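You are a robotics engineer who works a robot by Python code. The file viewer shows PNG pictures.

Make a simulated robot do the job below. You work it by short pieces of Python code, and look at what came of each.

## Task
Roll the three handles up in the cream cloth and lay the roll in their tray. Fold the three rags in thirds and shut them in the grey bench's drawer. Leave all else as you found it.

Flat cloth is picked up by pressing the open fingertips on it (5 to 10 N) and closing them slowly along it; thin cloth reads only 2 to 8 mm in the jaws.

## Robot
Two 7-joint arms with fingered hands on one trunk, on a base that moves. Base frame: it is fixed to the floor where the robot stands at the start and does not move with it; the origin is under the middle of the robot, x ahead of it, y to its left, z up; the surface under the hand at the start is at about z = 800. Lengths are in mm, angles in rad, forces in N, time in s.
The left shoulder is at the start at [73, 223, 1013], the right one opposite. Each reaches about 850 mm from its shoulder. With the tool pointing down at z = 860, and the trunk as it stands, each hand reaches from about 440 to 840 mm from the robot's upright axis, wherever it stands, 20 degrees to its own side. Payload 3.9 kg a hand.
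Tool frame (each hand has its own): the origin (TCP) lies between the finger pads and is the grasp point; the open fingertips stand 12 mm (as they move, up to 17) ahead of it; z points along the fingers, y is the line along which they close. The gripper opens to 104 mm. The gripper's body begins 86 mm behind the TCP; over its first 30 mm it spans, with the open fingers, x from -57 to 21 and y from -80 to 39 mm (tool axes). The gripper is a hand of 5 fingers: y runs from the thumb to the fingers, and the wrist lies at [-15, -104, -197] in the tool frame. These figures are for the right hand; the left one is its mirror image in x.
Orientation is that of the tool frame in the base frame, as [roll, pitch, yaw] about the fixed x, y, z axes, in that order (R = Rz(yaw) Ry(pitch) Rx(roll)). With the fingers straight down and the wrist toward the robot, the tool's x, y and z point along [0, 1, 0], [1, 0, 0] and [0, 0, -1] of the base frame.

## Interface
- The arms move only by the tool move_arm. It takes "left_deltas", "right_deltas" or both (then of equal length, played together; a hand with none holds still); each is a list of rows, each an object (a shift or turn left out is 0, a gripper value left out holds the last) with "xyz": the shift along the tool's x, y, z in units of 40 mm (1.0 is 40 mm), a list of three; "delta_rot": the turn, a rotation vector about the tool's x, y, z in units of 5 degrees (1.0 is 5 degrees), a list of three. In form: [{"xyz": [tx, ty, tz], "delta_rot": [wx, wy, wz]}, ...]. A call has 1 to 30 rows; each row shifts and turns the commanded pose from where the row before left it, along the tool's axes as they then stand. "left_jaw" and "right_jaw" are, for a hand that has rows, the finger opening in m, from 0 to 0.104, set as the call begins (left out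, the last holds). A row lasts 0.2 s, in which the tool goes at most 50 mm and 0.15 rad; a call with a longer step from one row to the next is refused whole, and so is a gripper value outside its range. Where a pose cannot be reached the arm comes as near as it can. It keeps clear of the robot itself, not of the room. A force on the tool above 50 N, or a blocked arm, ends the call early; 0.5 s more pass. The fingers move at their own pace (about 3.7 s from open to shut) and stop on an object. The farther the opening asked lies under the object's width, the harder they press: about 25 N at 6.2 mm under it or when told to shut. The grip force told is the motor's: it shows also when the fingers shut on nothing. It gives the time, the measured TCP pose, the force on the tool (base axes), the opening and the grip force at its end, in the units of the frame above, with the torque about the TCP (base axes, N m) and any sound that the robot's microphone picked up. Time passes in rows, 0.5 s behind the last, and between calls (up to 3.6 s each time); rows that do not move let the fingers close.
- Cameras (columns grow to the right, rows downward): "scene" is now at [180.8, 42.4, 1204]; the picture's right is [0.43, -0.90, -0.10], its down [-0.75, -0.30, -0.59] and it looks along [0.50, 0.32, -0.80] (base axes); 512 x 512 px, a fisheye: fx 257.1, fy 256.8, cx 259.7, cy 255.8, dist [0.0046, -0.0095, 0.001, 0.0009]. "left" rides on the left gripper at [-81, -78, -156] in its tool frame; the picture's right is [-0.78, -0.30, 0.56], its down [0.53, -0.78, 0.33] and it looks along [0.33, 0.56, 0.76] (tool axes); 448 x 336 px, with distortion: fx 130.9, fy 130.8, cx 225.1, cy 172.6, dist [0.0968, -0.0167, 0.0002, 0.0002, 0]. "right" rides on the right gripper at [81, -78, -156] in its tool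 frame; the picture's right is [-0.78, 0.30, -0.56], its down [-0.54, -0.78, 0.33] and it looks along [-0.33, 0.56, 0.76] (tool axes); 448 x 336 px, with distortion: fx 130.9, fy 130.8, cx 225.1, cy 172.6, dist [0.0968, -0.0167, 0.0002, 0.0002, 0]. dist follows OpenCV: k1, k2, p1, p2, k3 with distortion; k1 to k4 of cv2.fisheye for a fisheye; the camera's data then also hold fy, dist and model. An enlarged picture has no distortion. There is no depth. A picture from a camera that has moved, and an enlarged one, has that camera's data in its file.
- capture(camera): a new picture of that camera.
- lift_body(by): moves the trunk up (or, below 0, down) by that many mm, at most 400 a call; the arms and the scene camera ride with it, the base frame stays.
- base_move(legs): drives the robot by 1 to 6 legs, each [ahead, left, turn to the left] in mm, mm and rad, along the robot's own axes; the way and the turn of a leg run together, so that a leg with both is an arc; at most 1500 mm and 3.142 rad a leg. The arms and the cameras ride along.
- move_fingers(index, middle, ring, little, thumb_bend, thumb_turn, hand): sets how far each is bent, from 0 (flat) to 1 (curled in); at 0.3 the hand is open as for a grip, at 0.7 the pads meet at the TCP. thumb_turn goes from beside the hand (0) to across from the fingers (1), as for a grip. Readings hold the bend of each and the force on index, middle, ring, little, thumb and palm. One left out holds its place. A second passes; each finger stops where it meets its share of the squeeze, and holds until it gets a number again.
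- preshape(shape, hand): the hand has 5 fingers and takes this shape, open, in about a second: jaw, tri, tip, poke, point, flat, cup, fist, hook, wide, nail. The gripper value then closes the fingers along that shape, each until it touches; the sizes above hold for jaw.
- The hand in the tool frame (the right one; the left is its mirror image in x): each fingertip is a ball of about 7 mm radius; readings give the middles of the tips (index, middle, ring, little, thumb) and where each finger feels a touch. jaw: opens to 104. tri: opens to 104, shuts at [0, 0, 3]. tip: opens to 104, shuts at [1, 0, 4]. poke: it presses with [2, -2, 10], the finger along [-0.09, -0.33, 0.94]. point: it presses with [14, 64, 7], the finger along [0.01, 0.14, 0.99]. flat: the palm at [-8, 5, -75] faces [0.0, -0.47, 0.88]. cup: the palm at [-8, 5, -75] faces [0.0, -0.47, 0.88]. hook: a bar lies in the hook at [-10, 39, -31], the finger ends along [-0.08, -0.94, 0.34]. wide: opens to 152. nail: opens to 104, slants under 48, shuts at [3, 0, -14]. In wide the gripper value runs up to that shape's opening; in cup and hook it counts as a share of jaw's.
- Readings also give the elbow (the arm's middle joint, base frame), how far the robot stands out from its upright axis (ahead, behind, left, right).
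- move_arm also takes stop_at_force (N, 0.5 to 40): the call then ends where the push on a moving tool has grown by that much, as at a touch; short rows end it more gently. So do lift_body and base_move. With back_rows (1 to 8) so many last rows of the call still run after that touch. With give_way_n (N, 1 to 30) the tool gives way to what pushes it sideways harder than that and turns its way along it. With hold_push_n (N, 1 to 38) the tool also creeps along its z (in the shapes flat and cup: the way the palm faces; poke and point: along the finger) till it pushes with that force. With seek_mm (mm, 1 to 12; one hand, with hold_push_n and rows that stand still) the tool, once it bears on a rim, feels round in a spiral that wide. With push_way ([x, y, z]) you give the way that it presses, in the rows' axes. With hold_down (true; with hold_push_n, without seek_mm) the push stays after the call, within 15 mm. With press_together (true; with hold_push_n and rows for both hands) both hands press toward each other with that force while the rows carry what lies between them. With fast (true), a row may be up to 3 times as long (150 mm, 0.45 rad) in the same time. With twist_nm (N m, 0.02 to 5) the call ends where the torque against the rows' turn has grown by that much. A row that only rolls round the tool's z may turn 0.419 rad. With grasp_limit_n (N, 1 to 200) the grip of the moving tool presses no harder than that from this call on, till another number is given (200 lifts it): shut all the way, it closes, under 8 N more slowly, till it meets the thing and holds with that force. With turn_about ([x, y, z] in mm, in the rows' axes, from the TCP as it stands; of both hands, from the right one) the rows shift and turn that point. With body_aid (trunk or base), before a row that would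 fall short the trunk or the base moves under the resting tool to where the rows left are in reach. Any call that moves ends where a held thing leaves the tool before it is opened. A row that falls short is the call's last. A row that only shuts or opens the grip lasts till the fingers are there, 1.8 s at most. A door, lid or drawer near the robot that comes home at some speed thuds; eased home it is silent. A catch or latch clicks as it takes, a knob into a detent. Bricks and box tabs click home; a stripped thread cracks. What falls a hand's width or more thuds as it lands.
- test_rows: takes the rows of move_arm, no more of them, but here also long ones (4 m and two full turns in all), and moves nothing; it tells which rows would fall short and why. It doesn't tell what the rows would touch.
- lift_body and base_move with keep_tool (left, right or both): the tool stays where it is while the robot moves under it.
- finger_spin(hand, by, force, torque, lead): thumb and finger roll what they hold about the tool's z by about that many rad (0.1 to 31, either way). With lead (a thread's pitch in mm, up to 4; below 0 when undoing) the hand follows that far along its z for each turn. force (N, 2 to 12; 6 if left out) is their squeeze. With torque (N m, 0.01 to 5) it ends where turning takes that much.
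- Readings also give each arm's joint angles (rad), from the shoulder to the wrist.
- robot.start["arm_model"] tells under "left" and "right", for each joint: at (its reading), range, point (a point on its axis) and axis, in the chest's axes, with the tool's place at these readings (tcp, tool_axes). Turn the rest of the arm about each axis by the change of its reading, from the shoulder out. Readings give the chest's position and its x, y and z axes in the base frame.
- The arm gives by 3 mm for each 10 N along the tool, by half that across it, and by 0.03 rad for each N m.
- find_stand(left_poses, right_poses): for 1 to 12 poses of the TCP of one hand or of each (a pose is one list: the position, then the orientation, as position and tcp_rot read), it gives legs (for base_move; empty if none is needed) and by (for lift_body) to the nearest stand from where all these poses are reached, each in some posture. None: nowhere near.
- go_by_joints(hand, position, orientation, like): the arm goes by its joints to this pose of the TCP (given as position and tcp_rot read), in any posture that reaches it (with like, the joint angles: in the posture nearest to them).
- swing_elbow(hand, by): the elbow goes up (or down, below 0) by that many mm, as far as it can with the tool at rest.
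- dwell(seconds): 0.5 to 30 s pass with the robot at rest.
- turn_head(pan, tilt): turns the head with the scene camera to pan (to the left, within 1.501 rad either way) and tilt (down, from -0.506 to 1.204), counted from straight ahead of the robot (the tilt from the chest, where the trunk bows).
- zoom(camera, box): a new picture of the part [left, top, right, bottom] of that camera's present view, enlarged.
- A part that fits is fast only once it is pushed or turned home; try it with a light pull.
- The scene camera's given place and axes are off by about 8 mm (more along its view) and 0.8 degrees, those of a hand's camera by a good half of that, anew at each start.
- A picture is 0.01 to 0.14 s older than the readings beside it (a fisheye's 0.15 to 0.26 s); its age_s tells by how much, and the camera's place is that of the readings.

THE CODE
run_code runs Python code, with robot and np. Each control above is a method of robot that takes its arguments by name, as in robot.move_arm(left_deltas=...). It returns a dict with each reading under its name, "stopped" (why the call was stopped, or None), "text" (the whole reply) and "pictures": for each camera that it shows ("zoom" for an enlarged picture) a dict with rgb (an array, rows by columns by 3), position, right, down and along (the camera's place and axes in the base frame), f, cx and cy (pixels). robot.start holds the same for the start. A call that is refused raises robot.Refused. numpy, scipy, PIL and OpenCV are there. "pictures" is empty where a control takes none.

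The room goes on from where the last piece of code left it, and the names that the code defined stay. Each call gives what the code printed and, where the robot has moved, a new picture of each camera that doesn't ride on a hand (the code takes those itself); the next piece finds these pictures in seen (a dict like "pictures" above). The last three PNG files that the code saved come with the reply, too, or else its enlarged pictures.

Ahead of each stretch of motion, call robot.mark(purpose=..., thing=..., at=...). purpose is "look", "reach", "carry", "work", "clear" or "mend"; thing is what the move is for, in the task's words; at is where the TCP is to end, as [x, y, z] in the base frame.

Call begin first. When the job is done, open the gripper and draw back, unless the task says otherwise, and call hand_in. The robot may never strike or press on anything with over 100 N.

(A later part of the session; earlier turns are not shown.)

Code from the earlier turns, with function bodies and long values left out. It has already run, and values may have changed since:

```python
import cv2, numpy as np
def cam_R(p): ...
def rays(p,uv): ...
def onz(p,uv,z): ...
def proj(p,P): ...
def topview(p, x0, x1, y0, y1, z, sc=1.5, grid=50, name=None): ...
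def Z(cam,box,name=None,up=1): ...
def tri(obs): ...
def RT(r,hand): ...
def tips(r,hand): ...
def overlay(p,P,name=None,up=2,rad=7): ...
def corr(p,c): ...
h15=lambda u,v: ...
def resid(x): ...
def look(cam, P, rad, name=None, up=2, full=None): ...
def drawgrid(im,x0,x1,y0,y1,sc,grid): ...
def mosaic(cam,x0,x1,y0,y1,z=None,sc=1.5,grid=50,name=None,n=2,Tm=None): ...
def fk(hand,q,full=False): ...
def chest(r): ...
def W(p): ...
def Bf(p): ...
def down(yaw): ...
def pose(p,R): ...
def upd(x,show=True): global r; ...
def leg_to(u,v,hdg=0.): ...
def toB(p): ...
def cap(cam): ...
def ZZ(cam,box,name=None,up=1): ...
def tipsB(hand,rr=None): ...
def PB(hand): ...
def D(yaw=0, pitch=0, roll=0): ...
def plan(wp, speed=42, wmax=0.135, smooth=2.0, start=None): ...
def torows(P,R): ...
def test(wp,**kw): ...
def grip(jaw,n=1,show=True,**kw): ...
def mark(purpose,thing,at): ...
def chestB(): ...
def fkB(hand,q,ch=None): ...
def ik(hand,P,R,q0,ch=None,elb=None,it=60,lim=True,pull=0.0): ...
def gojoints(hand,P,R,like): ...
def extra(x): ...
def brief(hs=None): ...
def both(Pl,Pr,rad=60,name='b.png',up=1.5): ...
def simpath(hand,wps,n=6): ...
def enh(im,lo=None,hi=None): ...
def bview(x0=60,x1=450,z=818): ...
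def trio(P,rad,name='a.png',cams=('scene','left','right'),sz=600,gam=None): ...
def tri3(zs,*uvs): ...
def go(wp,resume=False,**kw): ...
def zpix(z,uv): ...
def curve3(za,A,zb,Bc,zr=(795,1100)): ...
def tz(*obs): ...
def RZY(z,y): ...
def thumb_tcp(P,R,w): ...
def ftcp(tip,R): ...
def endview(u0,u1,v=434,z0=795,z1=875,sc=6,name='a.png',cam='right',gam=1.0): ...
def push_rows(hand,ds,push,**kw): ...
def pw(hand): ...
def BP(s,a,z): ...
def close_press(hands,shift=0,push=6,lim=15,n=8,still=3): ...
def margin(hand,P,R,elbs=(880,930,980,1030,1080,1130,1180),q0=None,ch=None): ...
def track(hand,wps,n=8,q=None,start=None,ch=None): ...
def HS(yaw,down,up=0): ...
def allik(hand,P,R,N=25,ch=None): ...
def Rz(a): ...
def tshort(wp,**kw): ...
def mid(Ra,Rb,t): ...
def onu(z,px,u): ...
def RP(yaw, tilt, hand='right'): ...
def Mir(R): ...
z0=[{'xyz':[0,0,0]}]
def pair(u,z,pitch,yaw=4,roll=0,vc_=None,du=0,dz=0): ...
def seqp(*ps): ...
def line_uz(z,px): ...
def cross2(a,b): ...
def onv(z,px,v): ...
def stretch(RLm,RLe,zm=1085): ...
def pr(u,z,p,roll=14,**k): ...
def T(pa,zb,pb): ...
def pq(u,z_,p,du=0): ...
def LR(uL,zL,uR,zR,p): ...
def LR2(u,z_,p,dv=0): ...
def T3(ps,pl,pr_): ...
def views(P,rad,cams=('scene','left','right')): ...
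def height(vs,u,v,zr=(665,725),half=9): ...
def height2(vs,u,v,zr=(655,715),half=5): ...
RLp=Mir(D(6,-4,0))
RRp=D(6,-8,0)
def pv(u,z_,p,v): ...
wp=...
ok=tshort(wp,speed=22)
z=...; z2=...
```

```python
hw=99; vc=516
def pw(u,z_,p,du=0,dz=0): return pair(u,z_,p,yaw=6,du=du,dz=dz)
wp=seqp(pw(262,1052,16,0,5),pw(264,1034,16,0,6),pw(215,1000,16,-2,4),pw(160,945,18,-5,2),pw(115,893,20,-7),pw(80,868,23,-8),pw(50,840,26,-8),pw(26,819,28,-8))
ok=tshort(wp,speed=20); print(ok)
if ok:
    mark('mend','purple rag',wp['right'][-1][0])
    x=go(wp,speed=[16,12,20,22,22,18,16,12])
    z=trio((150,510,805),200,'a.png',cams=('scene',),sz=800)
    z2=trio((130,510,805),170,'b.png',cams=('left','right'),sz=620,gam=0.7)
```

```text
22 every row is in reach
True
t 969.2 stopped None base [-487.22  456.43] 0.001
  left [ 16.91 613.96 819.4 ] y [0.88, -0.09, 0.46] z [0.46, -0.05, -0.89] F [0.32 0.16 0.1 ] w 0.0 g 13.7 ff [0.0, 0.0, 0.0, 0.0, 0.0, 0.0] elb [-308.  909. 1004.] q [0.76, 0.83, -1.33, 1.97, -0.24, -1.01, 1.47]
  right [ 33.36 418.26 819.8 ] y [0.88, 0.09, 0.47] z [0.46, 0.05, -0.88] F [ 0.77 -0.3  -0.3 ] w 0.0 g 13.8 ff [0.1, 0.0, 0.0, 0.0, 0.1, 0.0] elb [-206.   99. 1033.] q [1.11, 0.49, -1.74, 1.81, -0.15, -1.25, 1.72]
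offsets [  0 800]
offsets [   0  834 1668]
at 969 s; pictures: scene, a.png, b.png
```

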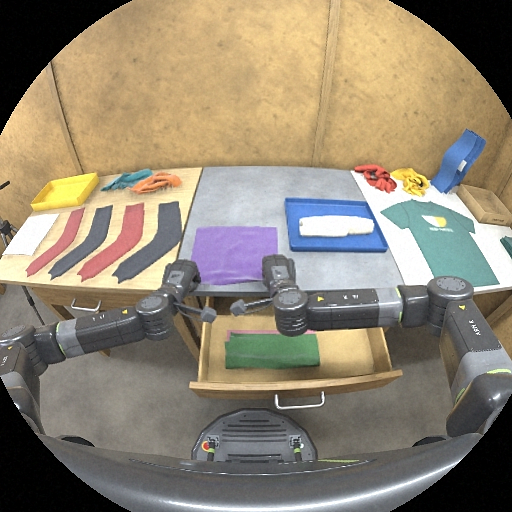

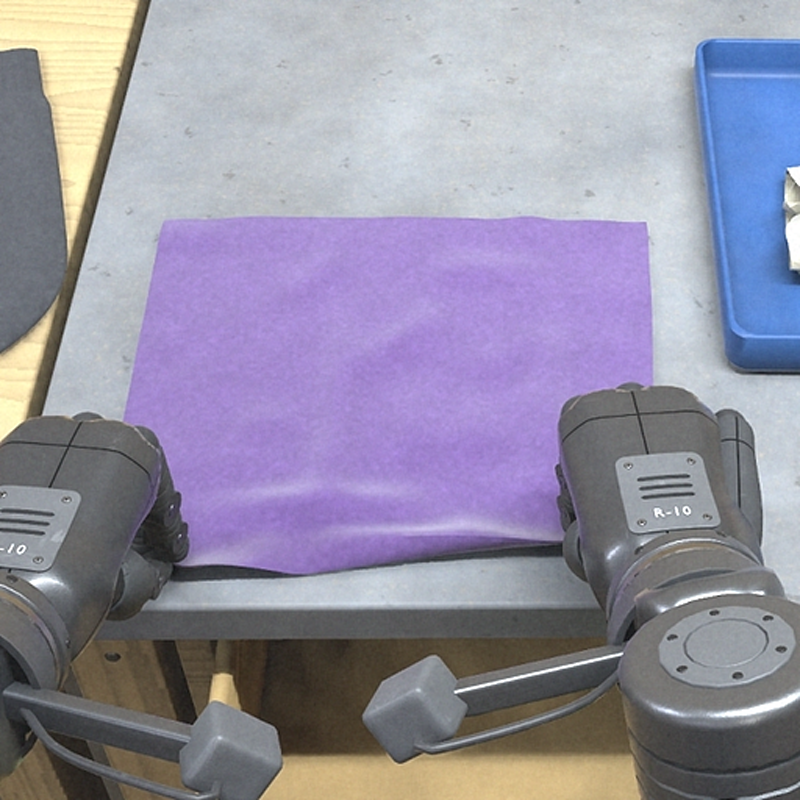

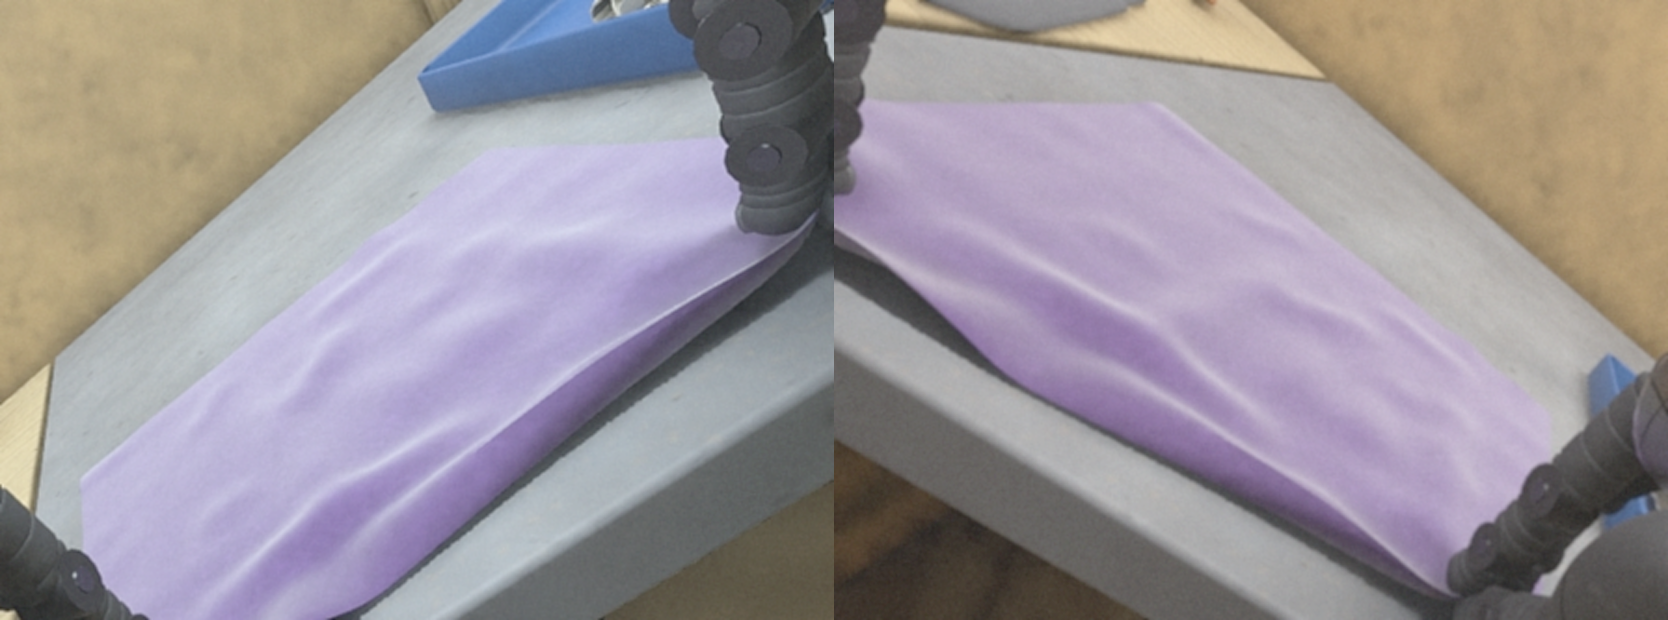

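```python
E=[onz(z[0],zpix(z[0],px),802)[0] for px in ((162,220),(215,218),(400,217),(600,221),(647,222),(143,325),(651,325))]; print(np.round(E,1))
uL=E[1][0]-105; uR=E[3][0]-105; vL=E[5][1]-28; vR=E[6][1]+28; print(uL,uR,vL,vR)
R_=D(4,0,0)
mark('clear','purple rag',(15,417,850))
x=grip({'left':26,'right':26},n=3,show=False)
wp={'left':[((0,615,824),Mir(D(6,26,0))),((8,615,858),Mir(D(6,20,0))),((uL-25,vL,855),Mir(D(5,5,0))),((uL,vL,835),Mir(R_)),((uL,vL,816),Mir(R_))],
    'right':[((16,417,824),D(6,26,0)),((22,417,858),D(6,20,0)),((uR-25,vR,855),D(5,5,0)),((uR,vR,835),R_),((uR,vR,816),R_)]}
ok=tshort(wp,speed=18); print(ok)
if ok:
    mark('reach','purple rag',(uR,vR,816))
    x=go(wp,jaw=48,speed=[10,16,24,16,9],resume=True)
    print(tipsB('left')[[0,1,4]].round(0),tipsB('right')[[0,1,4]].round(0))
    z=trio((150,510,805),200,'a.png',cams=('scene',),sz=800)
    z2=trio((150,510,805),170,'b.png',cams=('left','right'),sz=620,gam=0.7)
```

```text
[[250.7 648.9 802. ]
 [252.4 620.  802. ]
 [253.6 518.1 802. ]
 [250.7 407.5 802. ]
 [250.  381.4 802. ]
 [170.4 646.4 802. ]
 [170.8 383.9 802. ]]
147.4433785589879 145.71293506985648 618.3860509757035 411.87260026570993
15 every row is in reach
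True
t 974.4 stopped None base [-487.22  456.43] 0.001
  left [147.59 618.72 814.8 ] y [1.0, -0.07, 0.0] z [0.0, -0.01, -1.0] F [ 0.2  -0.03  0.4 ] w 49.0 g 0.1 ff [0.0, 0.0, 0.0, 0.0, 0.0, 0.1] elb [-199.  822. 1052.] q [1.15, 0.5, -1.31, 1.24, 0.74, -0.97, 0.81]
  right [146.04 412.43 815.1 ] y [1.0, 0.07, 0.0] z [0.0, 0.0, -1.0] F [ 0.47 -0.26 -0.1 ] w 49.9 g 0.1 ff [0.1, 0.1, 0.0, 0.1, 0.0, 0.1] elb [-158.  172. 1085.] q [1.32, 0.26, -1.61, 1.12, 0.78, -0.96, 1.07]
[[178. 607. 811.]
 [179. 626. 810.]
 [115. 621. 812.]] [[175. 423. 811.]
 [178. 406. 811.]
 [113. 410. 811.]]
offsets [  0 800]
offsets [   0  834 1668]
at 974 s; pictures: scene, a.png, b.png
```

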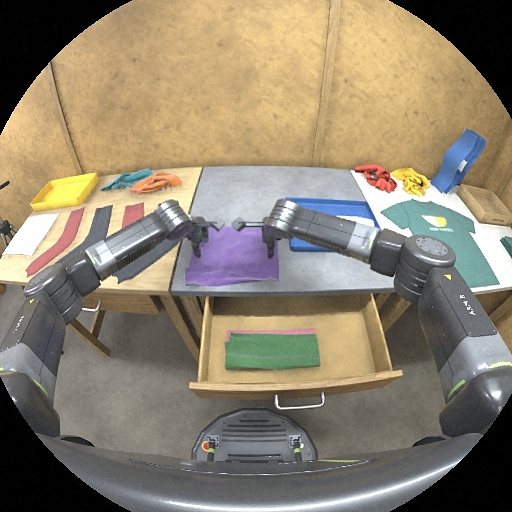

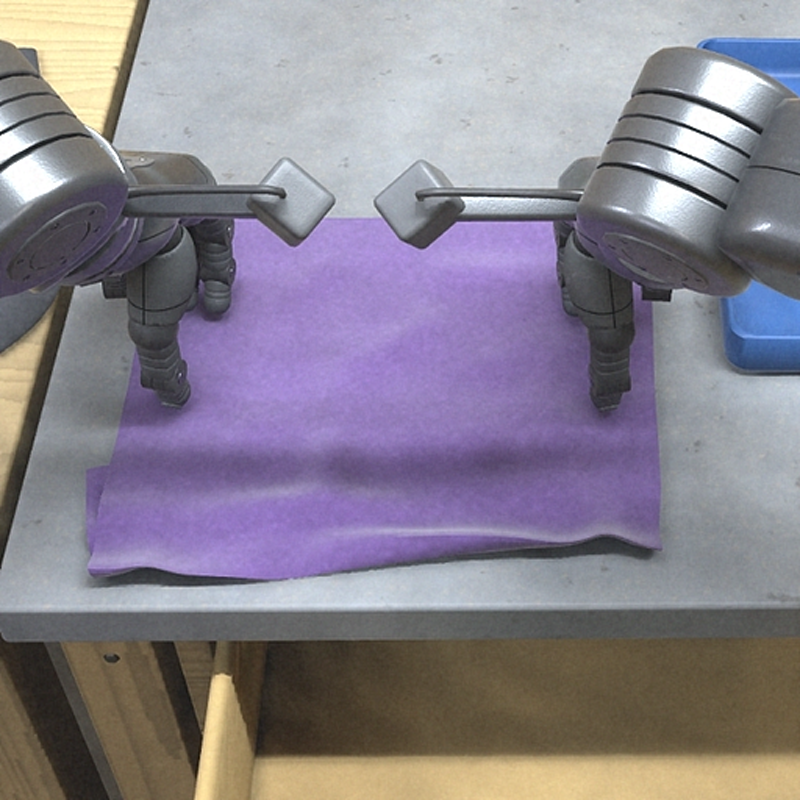

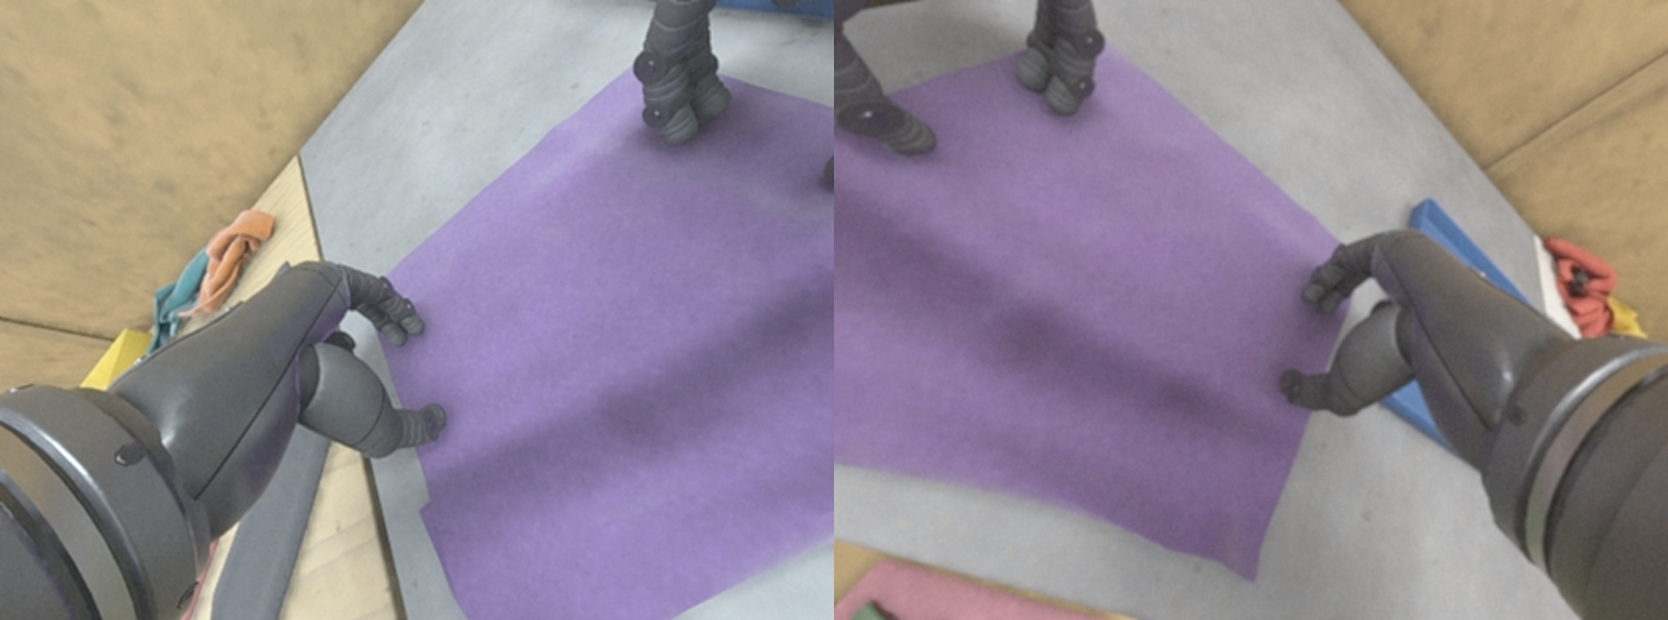

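```python
mark('reach','purple rag',(146,412,811))
x=robot.move_arm(left_deltas=z0*4,right_deltas=z0*4,hold_push_n=7); upd(x,False)
x=robot.move_arm(left_deltas=z0*7,right_deltas=z0*7,left_jaw=0.022,right_jaw=0.022,hold_push_n=7,grasp_limit_n=18); upd(x,False); brief()
print(tipsB('left')[[0,1,4]].round(0),tipsB('right')[[0,1,4]].round(0))
zl=trio((147,615,815),55,'a.png',cams=('left','right'),sz=600,gam=0.6)
zr=trio((146,415,815),55,'b.png',cams=('right','left'),sz=600,gam=0.6)
z=trio((150,515,810),170,'c.png',cams=('scene',),sz=800)
```

```text
t 977.5 stopped stopped in row 2 (left hand): the held thing left the tool; the commanded pose is now the measured one base [-487.22  456.43] 0.001
  left [148.66 617.68 812.6 ] y [1.0, -0.07, 0.01] z [0.01, -0.01, -1.0] F [-0.01 -0.1   5.6 ] w 22.4 g 0.2 ff [0.0, 0.1, 0.1, 0.0, 0.1, 0.0] elb [-199.  820. 1051.] q [1.14, 0.5, -1.31, 1.23, 0.73, -0.96, 0.8]
  right [147.43 412.25 811.1 ] y [1.0, 0.07, 0.01] z [0.01, 0.0, -1.0] F [-0.   -0.81  2.5 ] w 12.8 g 7.2 ff [0.0, 0.1, 0.0, 0.1, 0.1, 0.1] elb [-159.  174. 1082.] q [1.31, 0.25, -1.61, 1.11, 0.77, -0.95, 1.08]
[[170. 608. 808.]
 [168. 625. 808.]
 [129. 619. 810.]] [[158. 421. 809.]
 [158. 404. 810.]
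 [142. 413. 810.]]
offsets [   0  807 1614]
offsets [   0  807 1614]
offsets [  0 800]
at 978 s; pictures: scene, a.png, b.png, c.png
```

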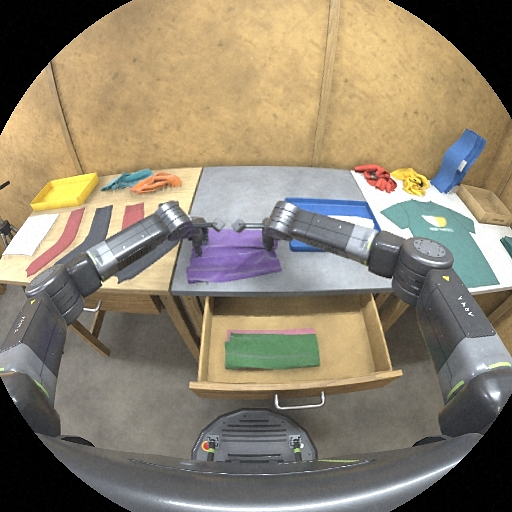

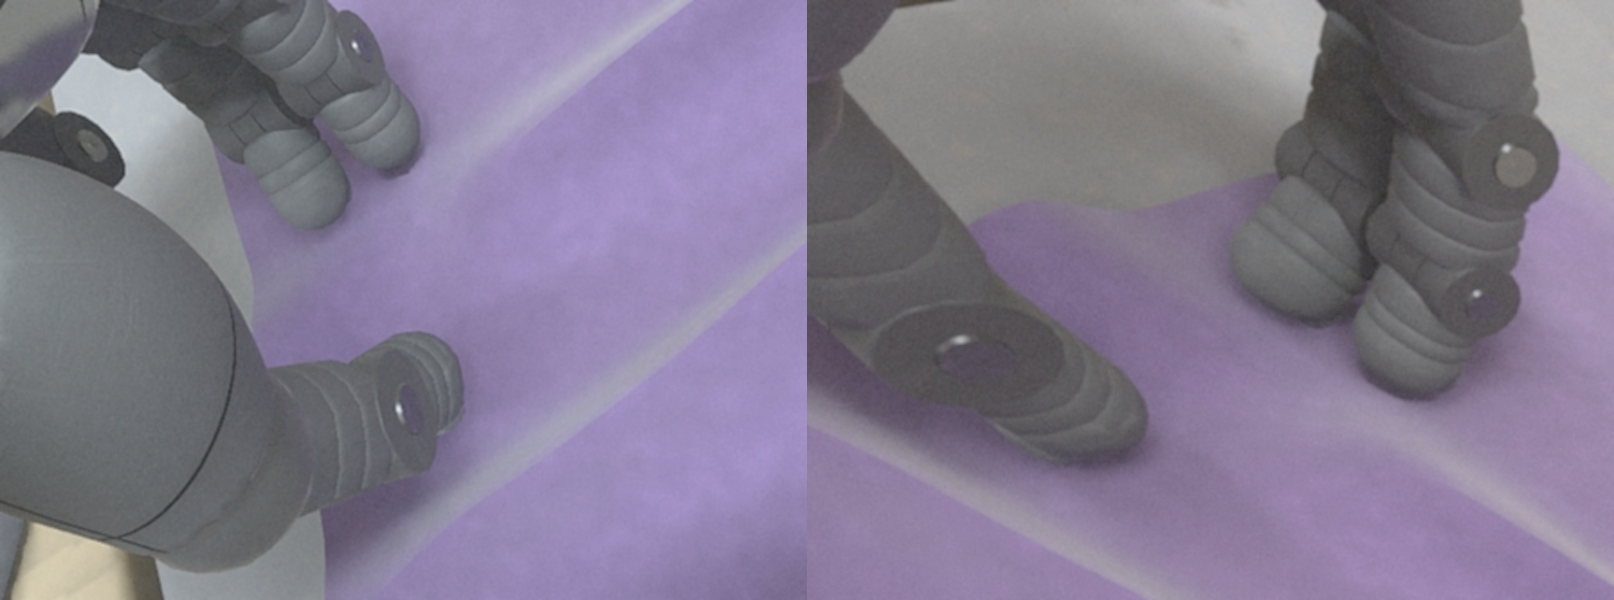

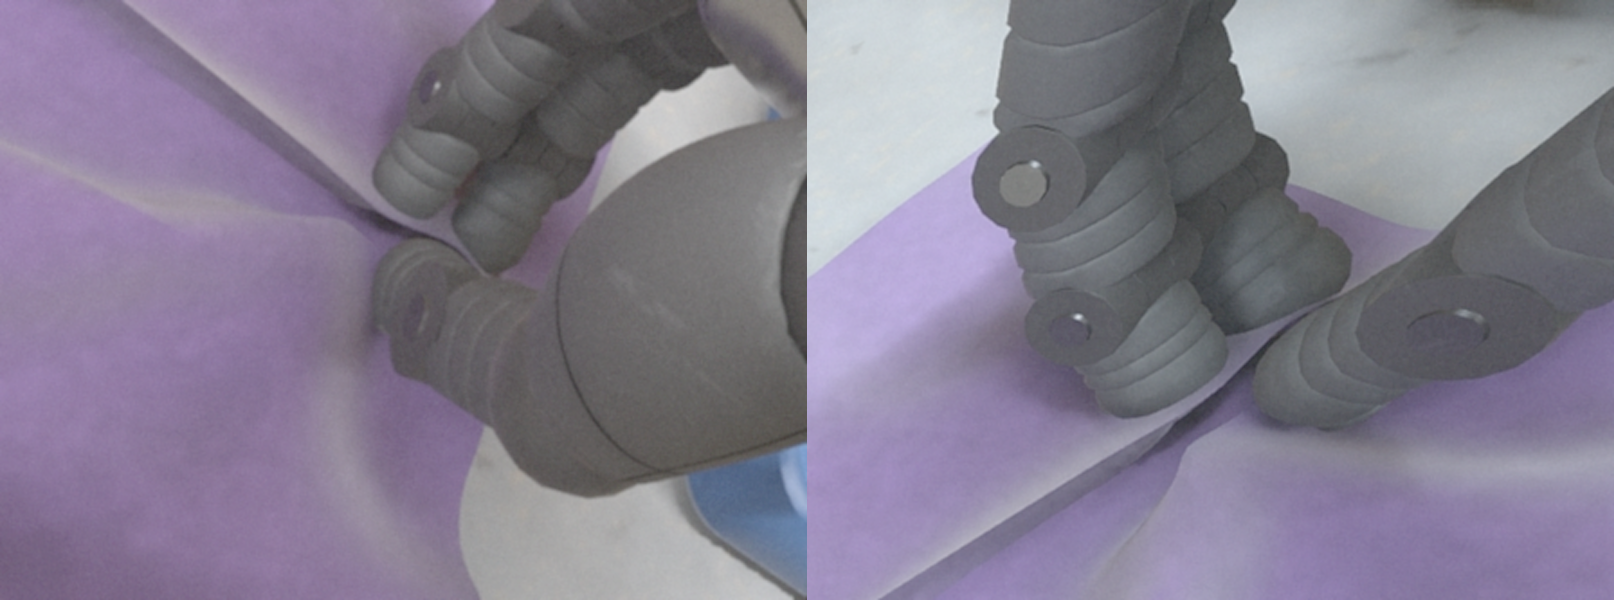

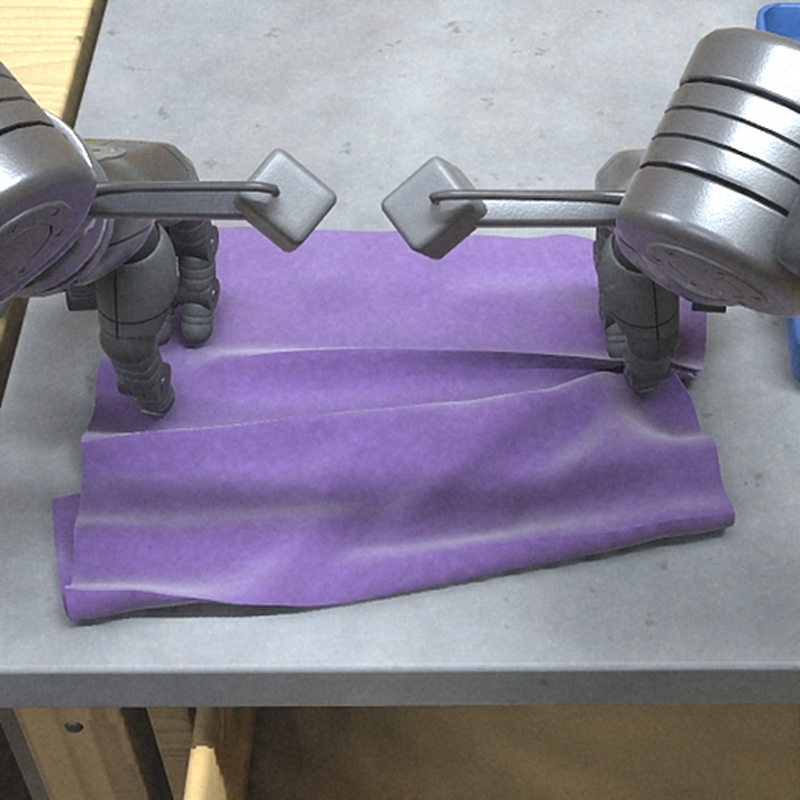

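```python
Rm=D(4,-10,0)
mark('mend','purple rag',(222,412,818))
x=go({'left':[((148,618,824),Mir(R_)),((165,618,829),Mir(Rm)),((172,618,821),Mir(Rm))],'right':[((147,412,824),R_),((163,412,829),Rm),((170,412,821),Rm)]},jaw=48,speed=[12,8,5],resume=True,still=1)
x=robot.move_arm(left_deltas=z0*4,right_deltas=z0*4,hold_push_n=4); upd(x,False); brief()
print(tipsB('left')[[0,1,4]].round(0),tipsB('right')[[0,1,4]].round(0))
PL=PB('left')[0]; PR=PB('right')[0]
x=go({'left':[(PL+[24,0,0],Mir(Rm))],'right':[(PR+[50,0,0],Rm)]},speed=8,hold_push_n=4)
z=trio((150,515,810),170,'c.png',cams=('scene',),sz=800)
z2=trio((150,510,805),170,'b.png',cams=('left','right'),sz=620,gam=0.7)
```

```text
t 980.0 stopped None base [-487.22  456.43] 0.001
  left [171.73 619.04 817.9 ] y [0.98, -0.06, -0.18] z [-0.18, 0.02, -0.98] F [0.34 0.26 0.1 ] w 49.9 g 0.1 ff [0.0, 0.1, 0.0, 0.0, 0.0, 0.0] elb [-169.  767. 1070.] q [1.24, 0.32, -1.28, 0.87, 0.97, -1.05, 0.52]
  right [170.33 412.33 819.9 ] y [0.98, 0.07, -0.18] z [-0.18, -0.01, -0.98] F [ 0.1  -0.01 -0.6 ] w 47.4 g 0.0 ff [0.0, 0.0, 0.0, 0.0, 0.0, 0.1] elb [-150.  231. 1093.] q [1.34, 0.07, -1.52, 0.7, 1.08, -1.0, 0.68]
t 981.0 stopped None base [-487.22  456.43] 0.001
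  left [172.07 618.6  817.8 ] y [0.98, -0.06, -0.17] z [-0.17, 0.01, -0.99] F [1.04 0.27 4.3 ] w 48.6 g 0.2 ff [0.0, 0.0, 0.0, 0.0, 0.1, 0.0] elb [-169.  767. 1069.] q [1.24, 0.32, -1.28, 0.87, 0.96, -1.04, 0.52]
  right [169.83 412.39 817.4 ] y [0.98, 0.07, -0.17] z [-0.17, -0.01, -0.99] F [ 0.4  -0.05  4.5 ] w 47.4 g 0.1 ff [0.0, 0.0, 0.1, 0.1, 0.1, 0.0] elb [-151.  231. 1091.] q [1.33, 0.08, -1.52, 0.7, 1.07, -0.99, 0.68]
[[201. 607. 809.]
 [203. 626. 809.]
 [140. 620. 820.]] [[198. 424. 808.]
 [200. 405. 809.]
 [138. 411. 820.]]
t 982.8 stopped None base [-487.22  456.43] 0.001
  left [184.64 618.29 817.5 ] y [0.98, -0.07, -0.17] z [-0.17, 0.01, -0.99] F [-0.97  0.33  5.2 ] w 47.7 g 0.0 ff [0.1, 0.1, 0.0, 0.1, 0.0, 0.1] elb [-163.  747. 1073.] q [1.25, 0.26, -1.26, 0.72, 1.0, -1.01, 0.42]
  right [195.44 413.13 817.2 ] y [0.98, 0.07, -0.17] z [-0.17, -0.01, -0.99] F [-2.05 -0.24  7.8 ] w 48.0 g 0.1 ff [0.0, 0.0, 0.0, 0.0, 0.0, 0.0] elb [-158.  312. 1100.] q [1.35, -0.17, -1.43, 0.17, 1.18, -0.9, 0.35]
   + right hand out of reach, approached as far as the arm can row 5 (row 5: the arm is stretched; short by 2.0 mm and 0.0 rad)
offsets [  0 800]
offsets [   0  834 1668]
at 983 s; pictures: scene, c.png, b.png
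```

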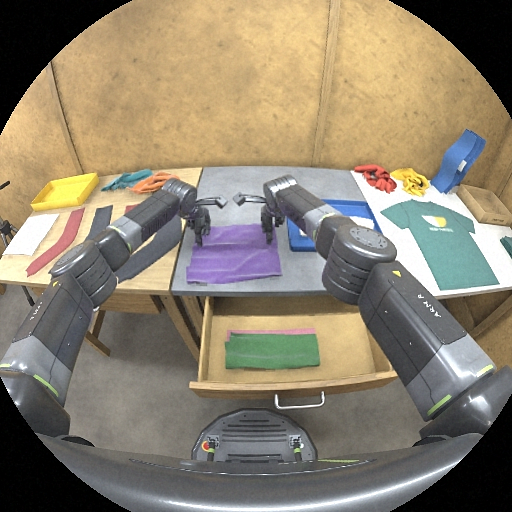

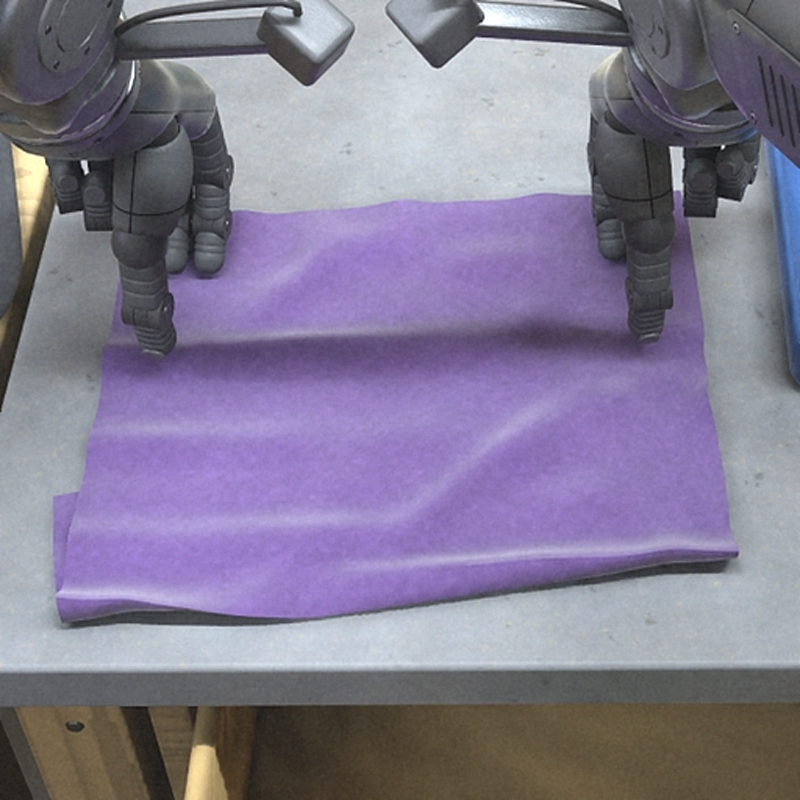

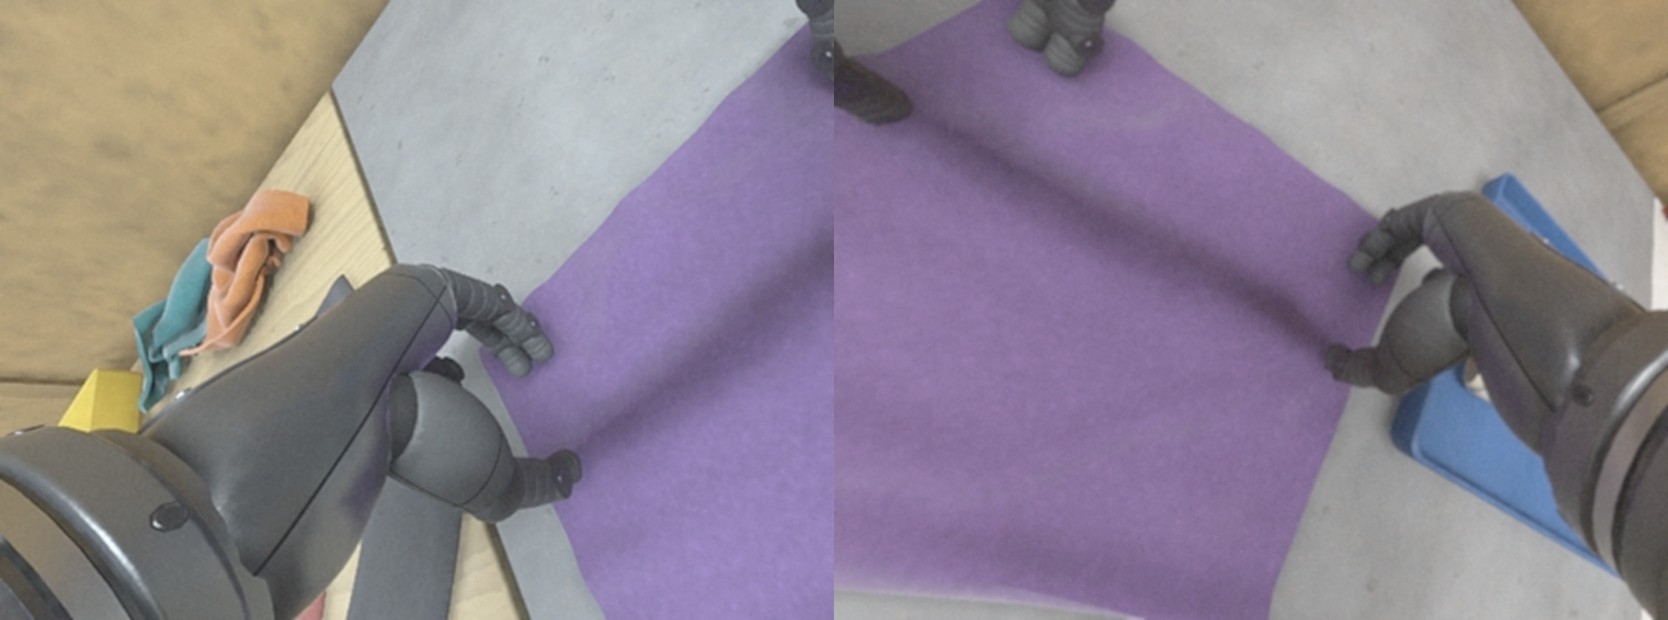

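```python
for px,zz_ in (((235,211),802),((400,201),802),((590,195),802),((681,191),802),((180,338),805),((400,331),805),((600,333),805),((150,428),804),((105,345),802),((704,345),802),((620,383),804)): print(px,onz(z[0],zpix(z[0],px),zz_).round(1))
zl=trio((165,632,805),65,'a.png',cams=('left','right'),sz=600,gam=0.6)
zr=trio((165,398,805),65,'b.png',cams=('right','left'),sz=600,gam=0.6)
```

```text
(235, 211) [[254.2 601.5 802. ]]
(400, 201) [[261.6 524.1 802. ]]
(590, 195) [[266.2 433.6 802. ]]
(681, 191) [[269.2 389.8 802. ]]
(180, 338) [[167.9 615.3 805. ]]
(400, 331) [[172.3 519.1 805. ]]
(600, 333) [[171.2 430.7 805. ]]
(150, 428) [[116.2 621.  804. ]]
(105, 345) [[166.4 648.4 802. ]]
(704, 345) [[166.8 384.7 802. ]]
(620, 383) [[142.1 422.6 804. ]]
offsets [   0  807 1614]
offsets [   0  807 1614]
at 983 s; pictures: a.png, b.png
```

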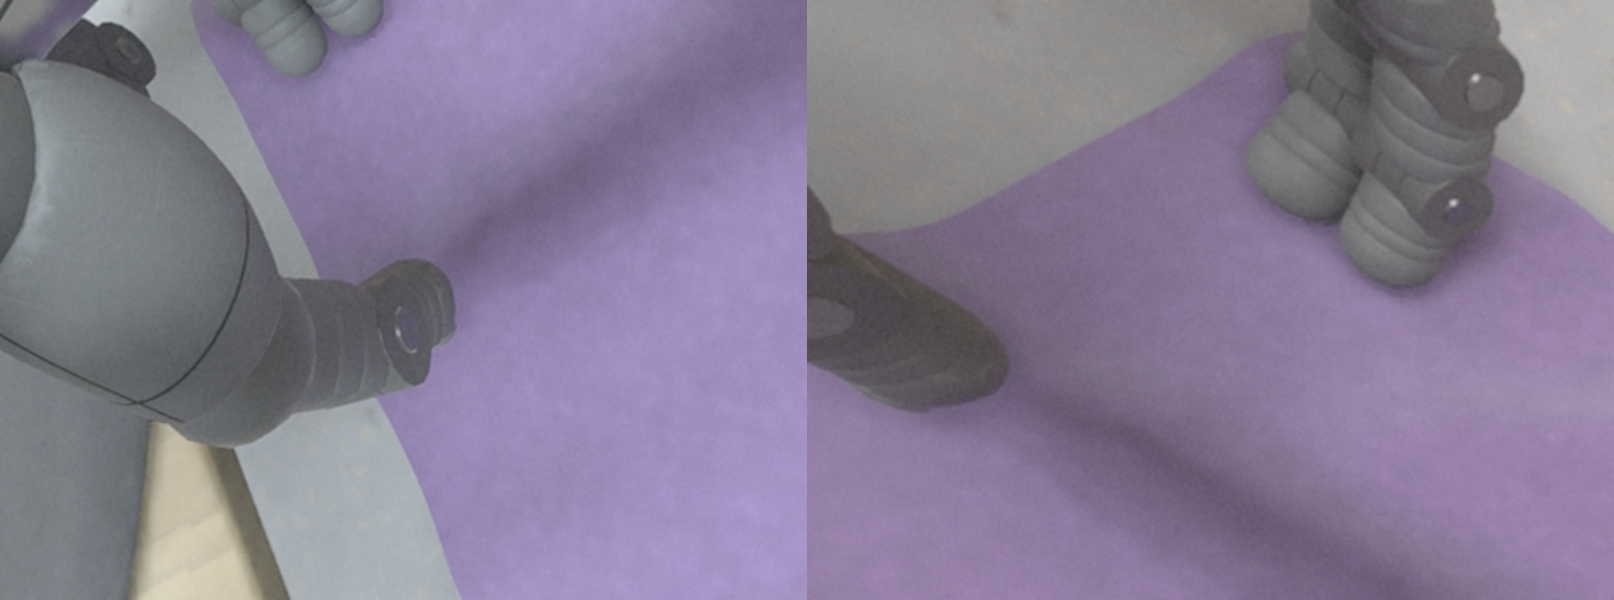

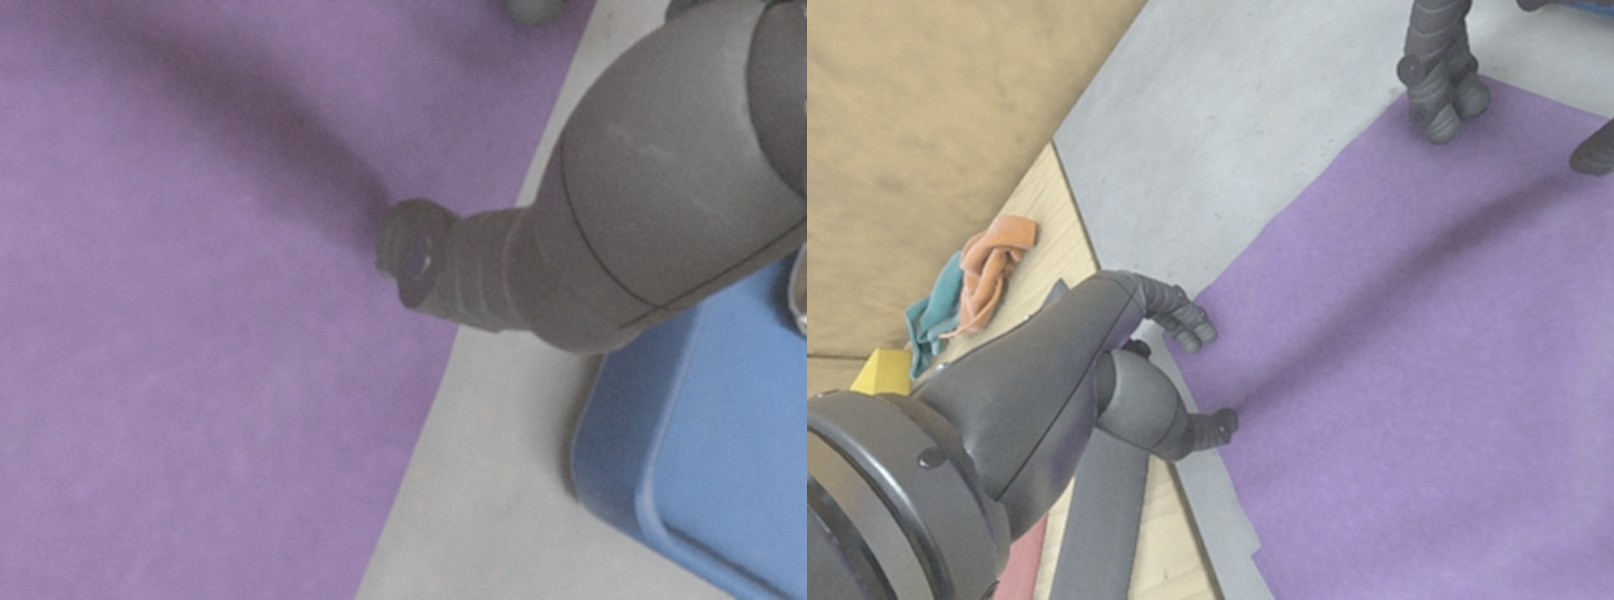

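```python
RLq=Mir(D(4,2.5,0)); RRq=D(4,2,0)
mark('mend','purple rag',(163,412,812))
x=go({'left':[((182,618,830),Mir(D(4,-8,0))),((152,618,829),RLq),((149,618,816),RLq)],'right':[((190,413,830),D(4,-8,0)),((165,412,829),RRq),((163,412,816),RRq)]},jaw=50,speed=[10,14,8],resume=True,show=False)
x=robot.move_arm(left_deltas=z0*5,right_deltas=z0*5,hold_push_n=8); upd(x,False); brief()
print(tipsB('left')[[0,1,4]].round(1),tipsB('right')[[0,1,4]].round(1))
x=robot.move_arm(left_deltas=z0*4,right_deltas=z0*4,left_jaw=0.036,right_jaw=0.036,hold_push_n=8,grasp_limit_n=18); upd(x,False); brief()
print(tipsB('left')[[0,1,4]].round(0),tipsB('right')[[0,1,4]].round(0))
zl=trio((149,615,815),55,'a.png',cams=('left','right'),sz=600,gam=0.6)
zr=trio((163,415,815),55,'b.png',cams=('right','left'),sz=600,gam=0.6)
z=trio((150,515,810),170,'c.png',cams=('scene',),sz=800)
```

```text
t 987.1 stopped None base [-487.22  456.43] 0.001
  left [150.32 617.26 813.  ] y [1.0, -0.07, 0.03] z [0.03, 0.0, -1.0] F [-1.08  0.24  8.9 ] w 50.9 g 0.1 ff [0.1, 0.0, 0.0, 0.1, 1.5, 0.0] elb [-200.  819. 1047.] q [1.13, 0.49, -1.3, 1.24, 0.69, -0.95, 0.82]
  right [162.32 411.24 813.3 ] y [1.0, 0.07, 0.02] z [0.02, 0.0, -1.0] F [ 0.85 -0.41  7.7 ] w 50.6 g 0.0 ff [0.0, 0.0, 0.0, 0.1, 0.0, 0.0] elb [-157.  184. 1082.] q [1.31, 0.22, -1.6, 1.02, 0.8, -0.9, 1.01]
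[[181.4 606.9 809.7]
 [183.4 623.  810.6]
 [116.9 619.8 808.5]] [[193.9 422.6 810.5]
 [194.7 405.1 809.5]
 [129.8 409.1 809.6]]
t 990.1 stopped None base [-487.22  456.43] 0.001
  left [151.72 617.18 811.5 ] y [1.0, -0.07, 0.05] z [0.05, -0.0, -1.0] F [1.33 0.13 8.7 ] w 16.0 g 0.8 ff [0.0, 0.0, 0.1, 0.0, 0.0, 0.0] elb [-201.  819. 1045.] q [1.12, 0.49, -1.3, 1.24, 0.67, -0.94, 0.83]
  right [163.3  411.02 811.  ] y [1.0, 0.07, 0.03] z [0.03, 0.0, -1.0] F [1.63 0.09 8.6 ] w 18.2 g 0.5 ff [0.1, 0.0, 0.0, 0.1, 0.0, 0.0] elb [-158.  184. 1081.] q [1.3, 0.22, -1.6, 1.02, 0.78, -0.9, 1.03]
[[164. 608. 808.]
 [164. 625. 809.]
 [139. 618. 810.]] [[175. 420. 808.]
 [177. 403. 808.]
 [152. 411. 810.]]
offsets [   0  807 1614]
offsets [   0  807 1614]
offsets [  0 800]
at 990 s; pictures: scene, a.png, b.png, c.png
```

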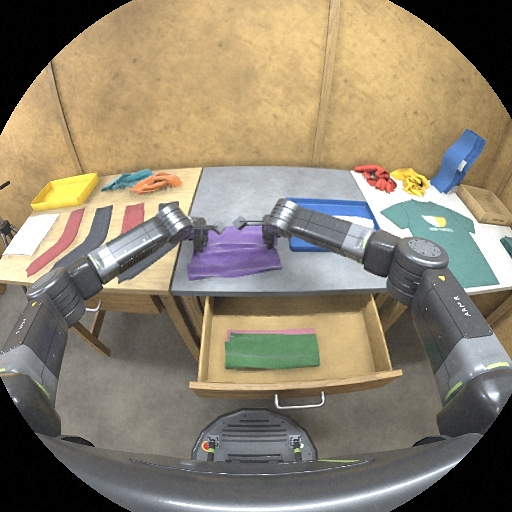

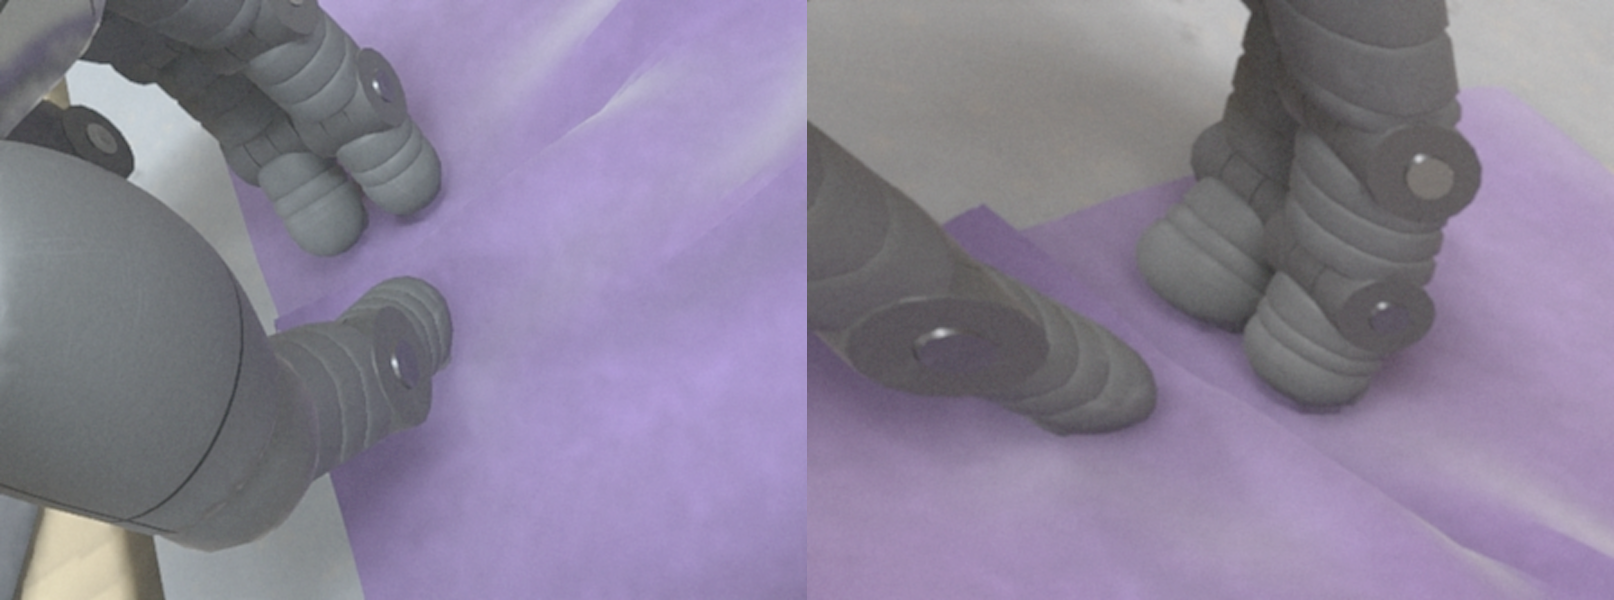

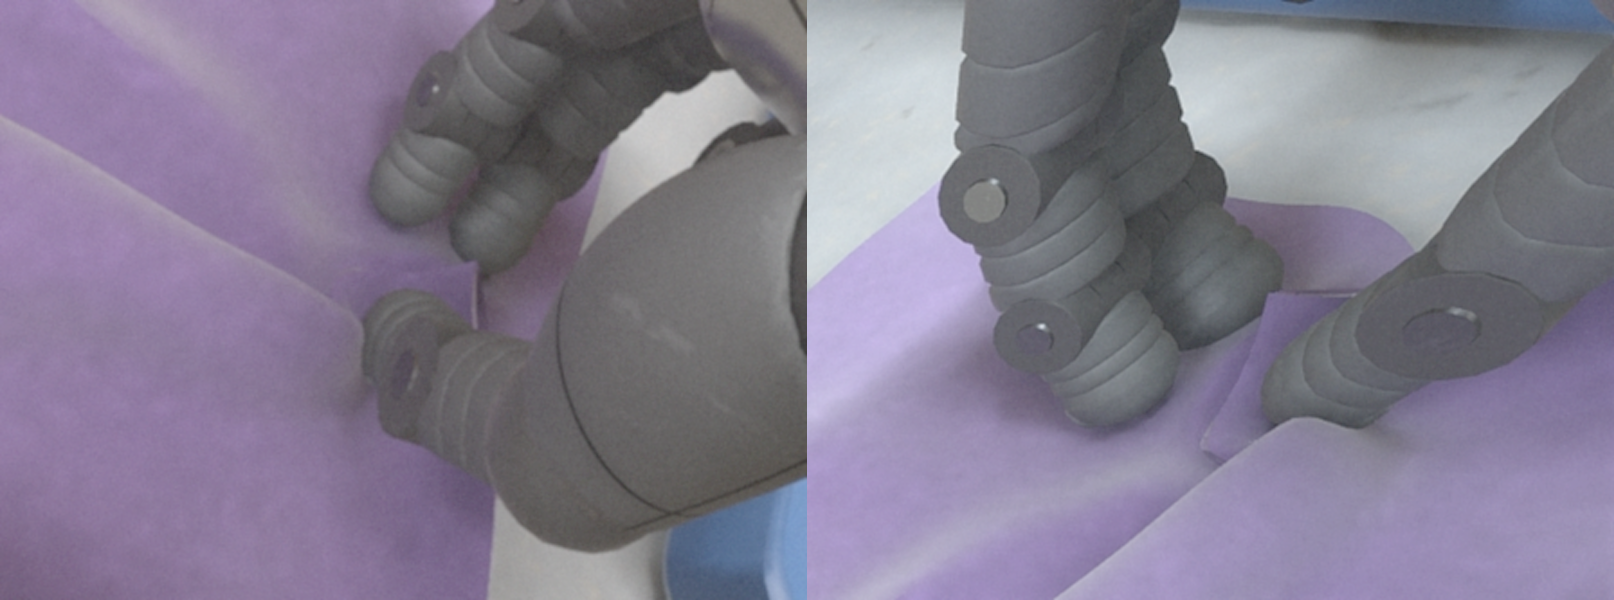

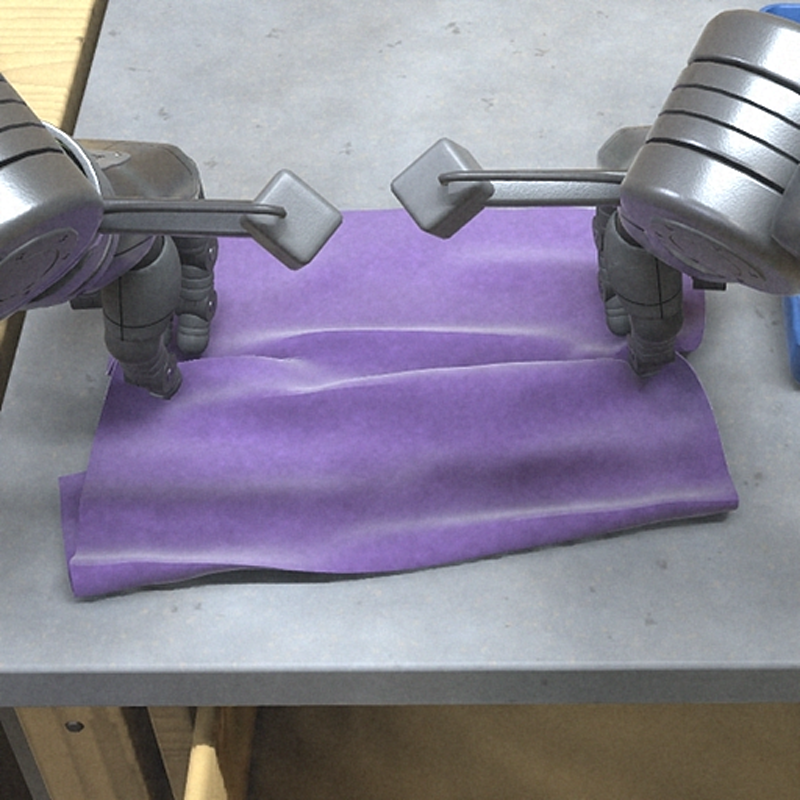

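```python
mark('mend','purple rag',(163,412,812))
x=robot.move_arm(left_deltas=z0*11,right_deltas=z0*11,left_jaw=0.060,right_jaw=0.060,hold_push_n=4); upd(x,False); brief()
print(tipsB('left')[[0,1,4]].round(0),tipsB('right')[[0,1,4]].round(0))
zl=trio((149,615,812),60,'a.png',cams=('left','right'),sz=600,gam=0.6)
zr=trio((163,415,812),60,'b.png',cams=('right','left'),sz=600,gam=0.6)
z=trio((150,515,810),170,'c.png',cams=('scene',),sz=800)
```

```text
t 993.5 stopped None base [-487.22  456.43] 0.001
  left [149.54 617.46 813.2 ] y [1.0, -0.07, 0.03] z [0.03, 0.0, -1.0] F [-0.5   0.06  4.3 ] w 58.6 g 0.0 ff [0.1, 0.0, 0.1, 0.1, 0.1, 0.0] elb [-201.  820. 1046.] q [1.13, 0.5, -1.3, 1.25, 0.68, -0.95, 0.82]
  right [161.55 410.74 812.4 ] y [1.0, 0.07, 0.02] z [0.02, 0.0, -1.0] F [-1.56 -0.4   5.8 ] w 58.6 g 0.0 ff [0.0, 0.0, 0.0, 0.1, 0.0, 0.0] elb [-157.  183. 1082.] q [1.31, 0.22, -1.6, 1.03, 0.8, -0.91, 1.02]
[[185. 606. 811.]
 [188. 624. 810.]
 [112. 620. 810.]] [[198. 422. 809.]
 [199. 404. 809.]
 [125. 408. 808.]]
offsets [   0  807 1614]
offsets [   0  807 1614]
offsets [  0 800]
at 994 s; pictures: scene, a.png, b.png, c.png
```

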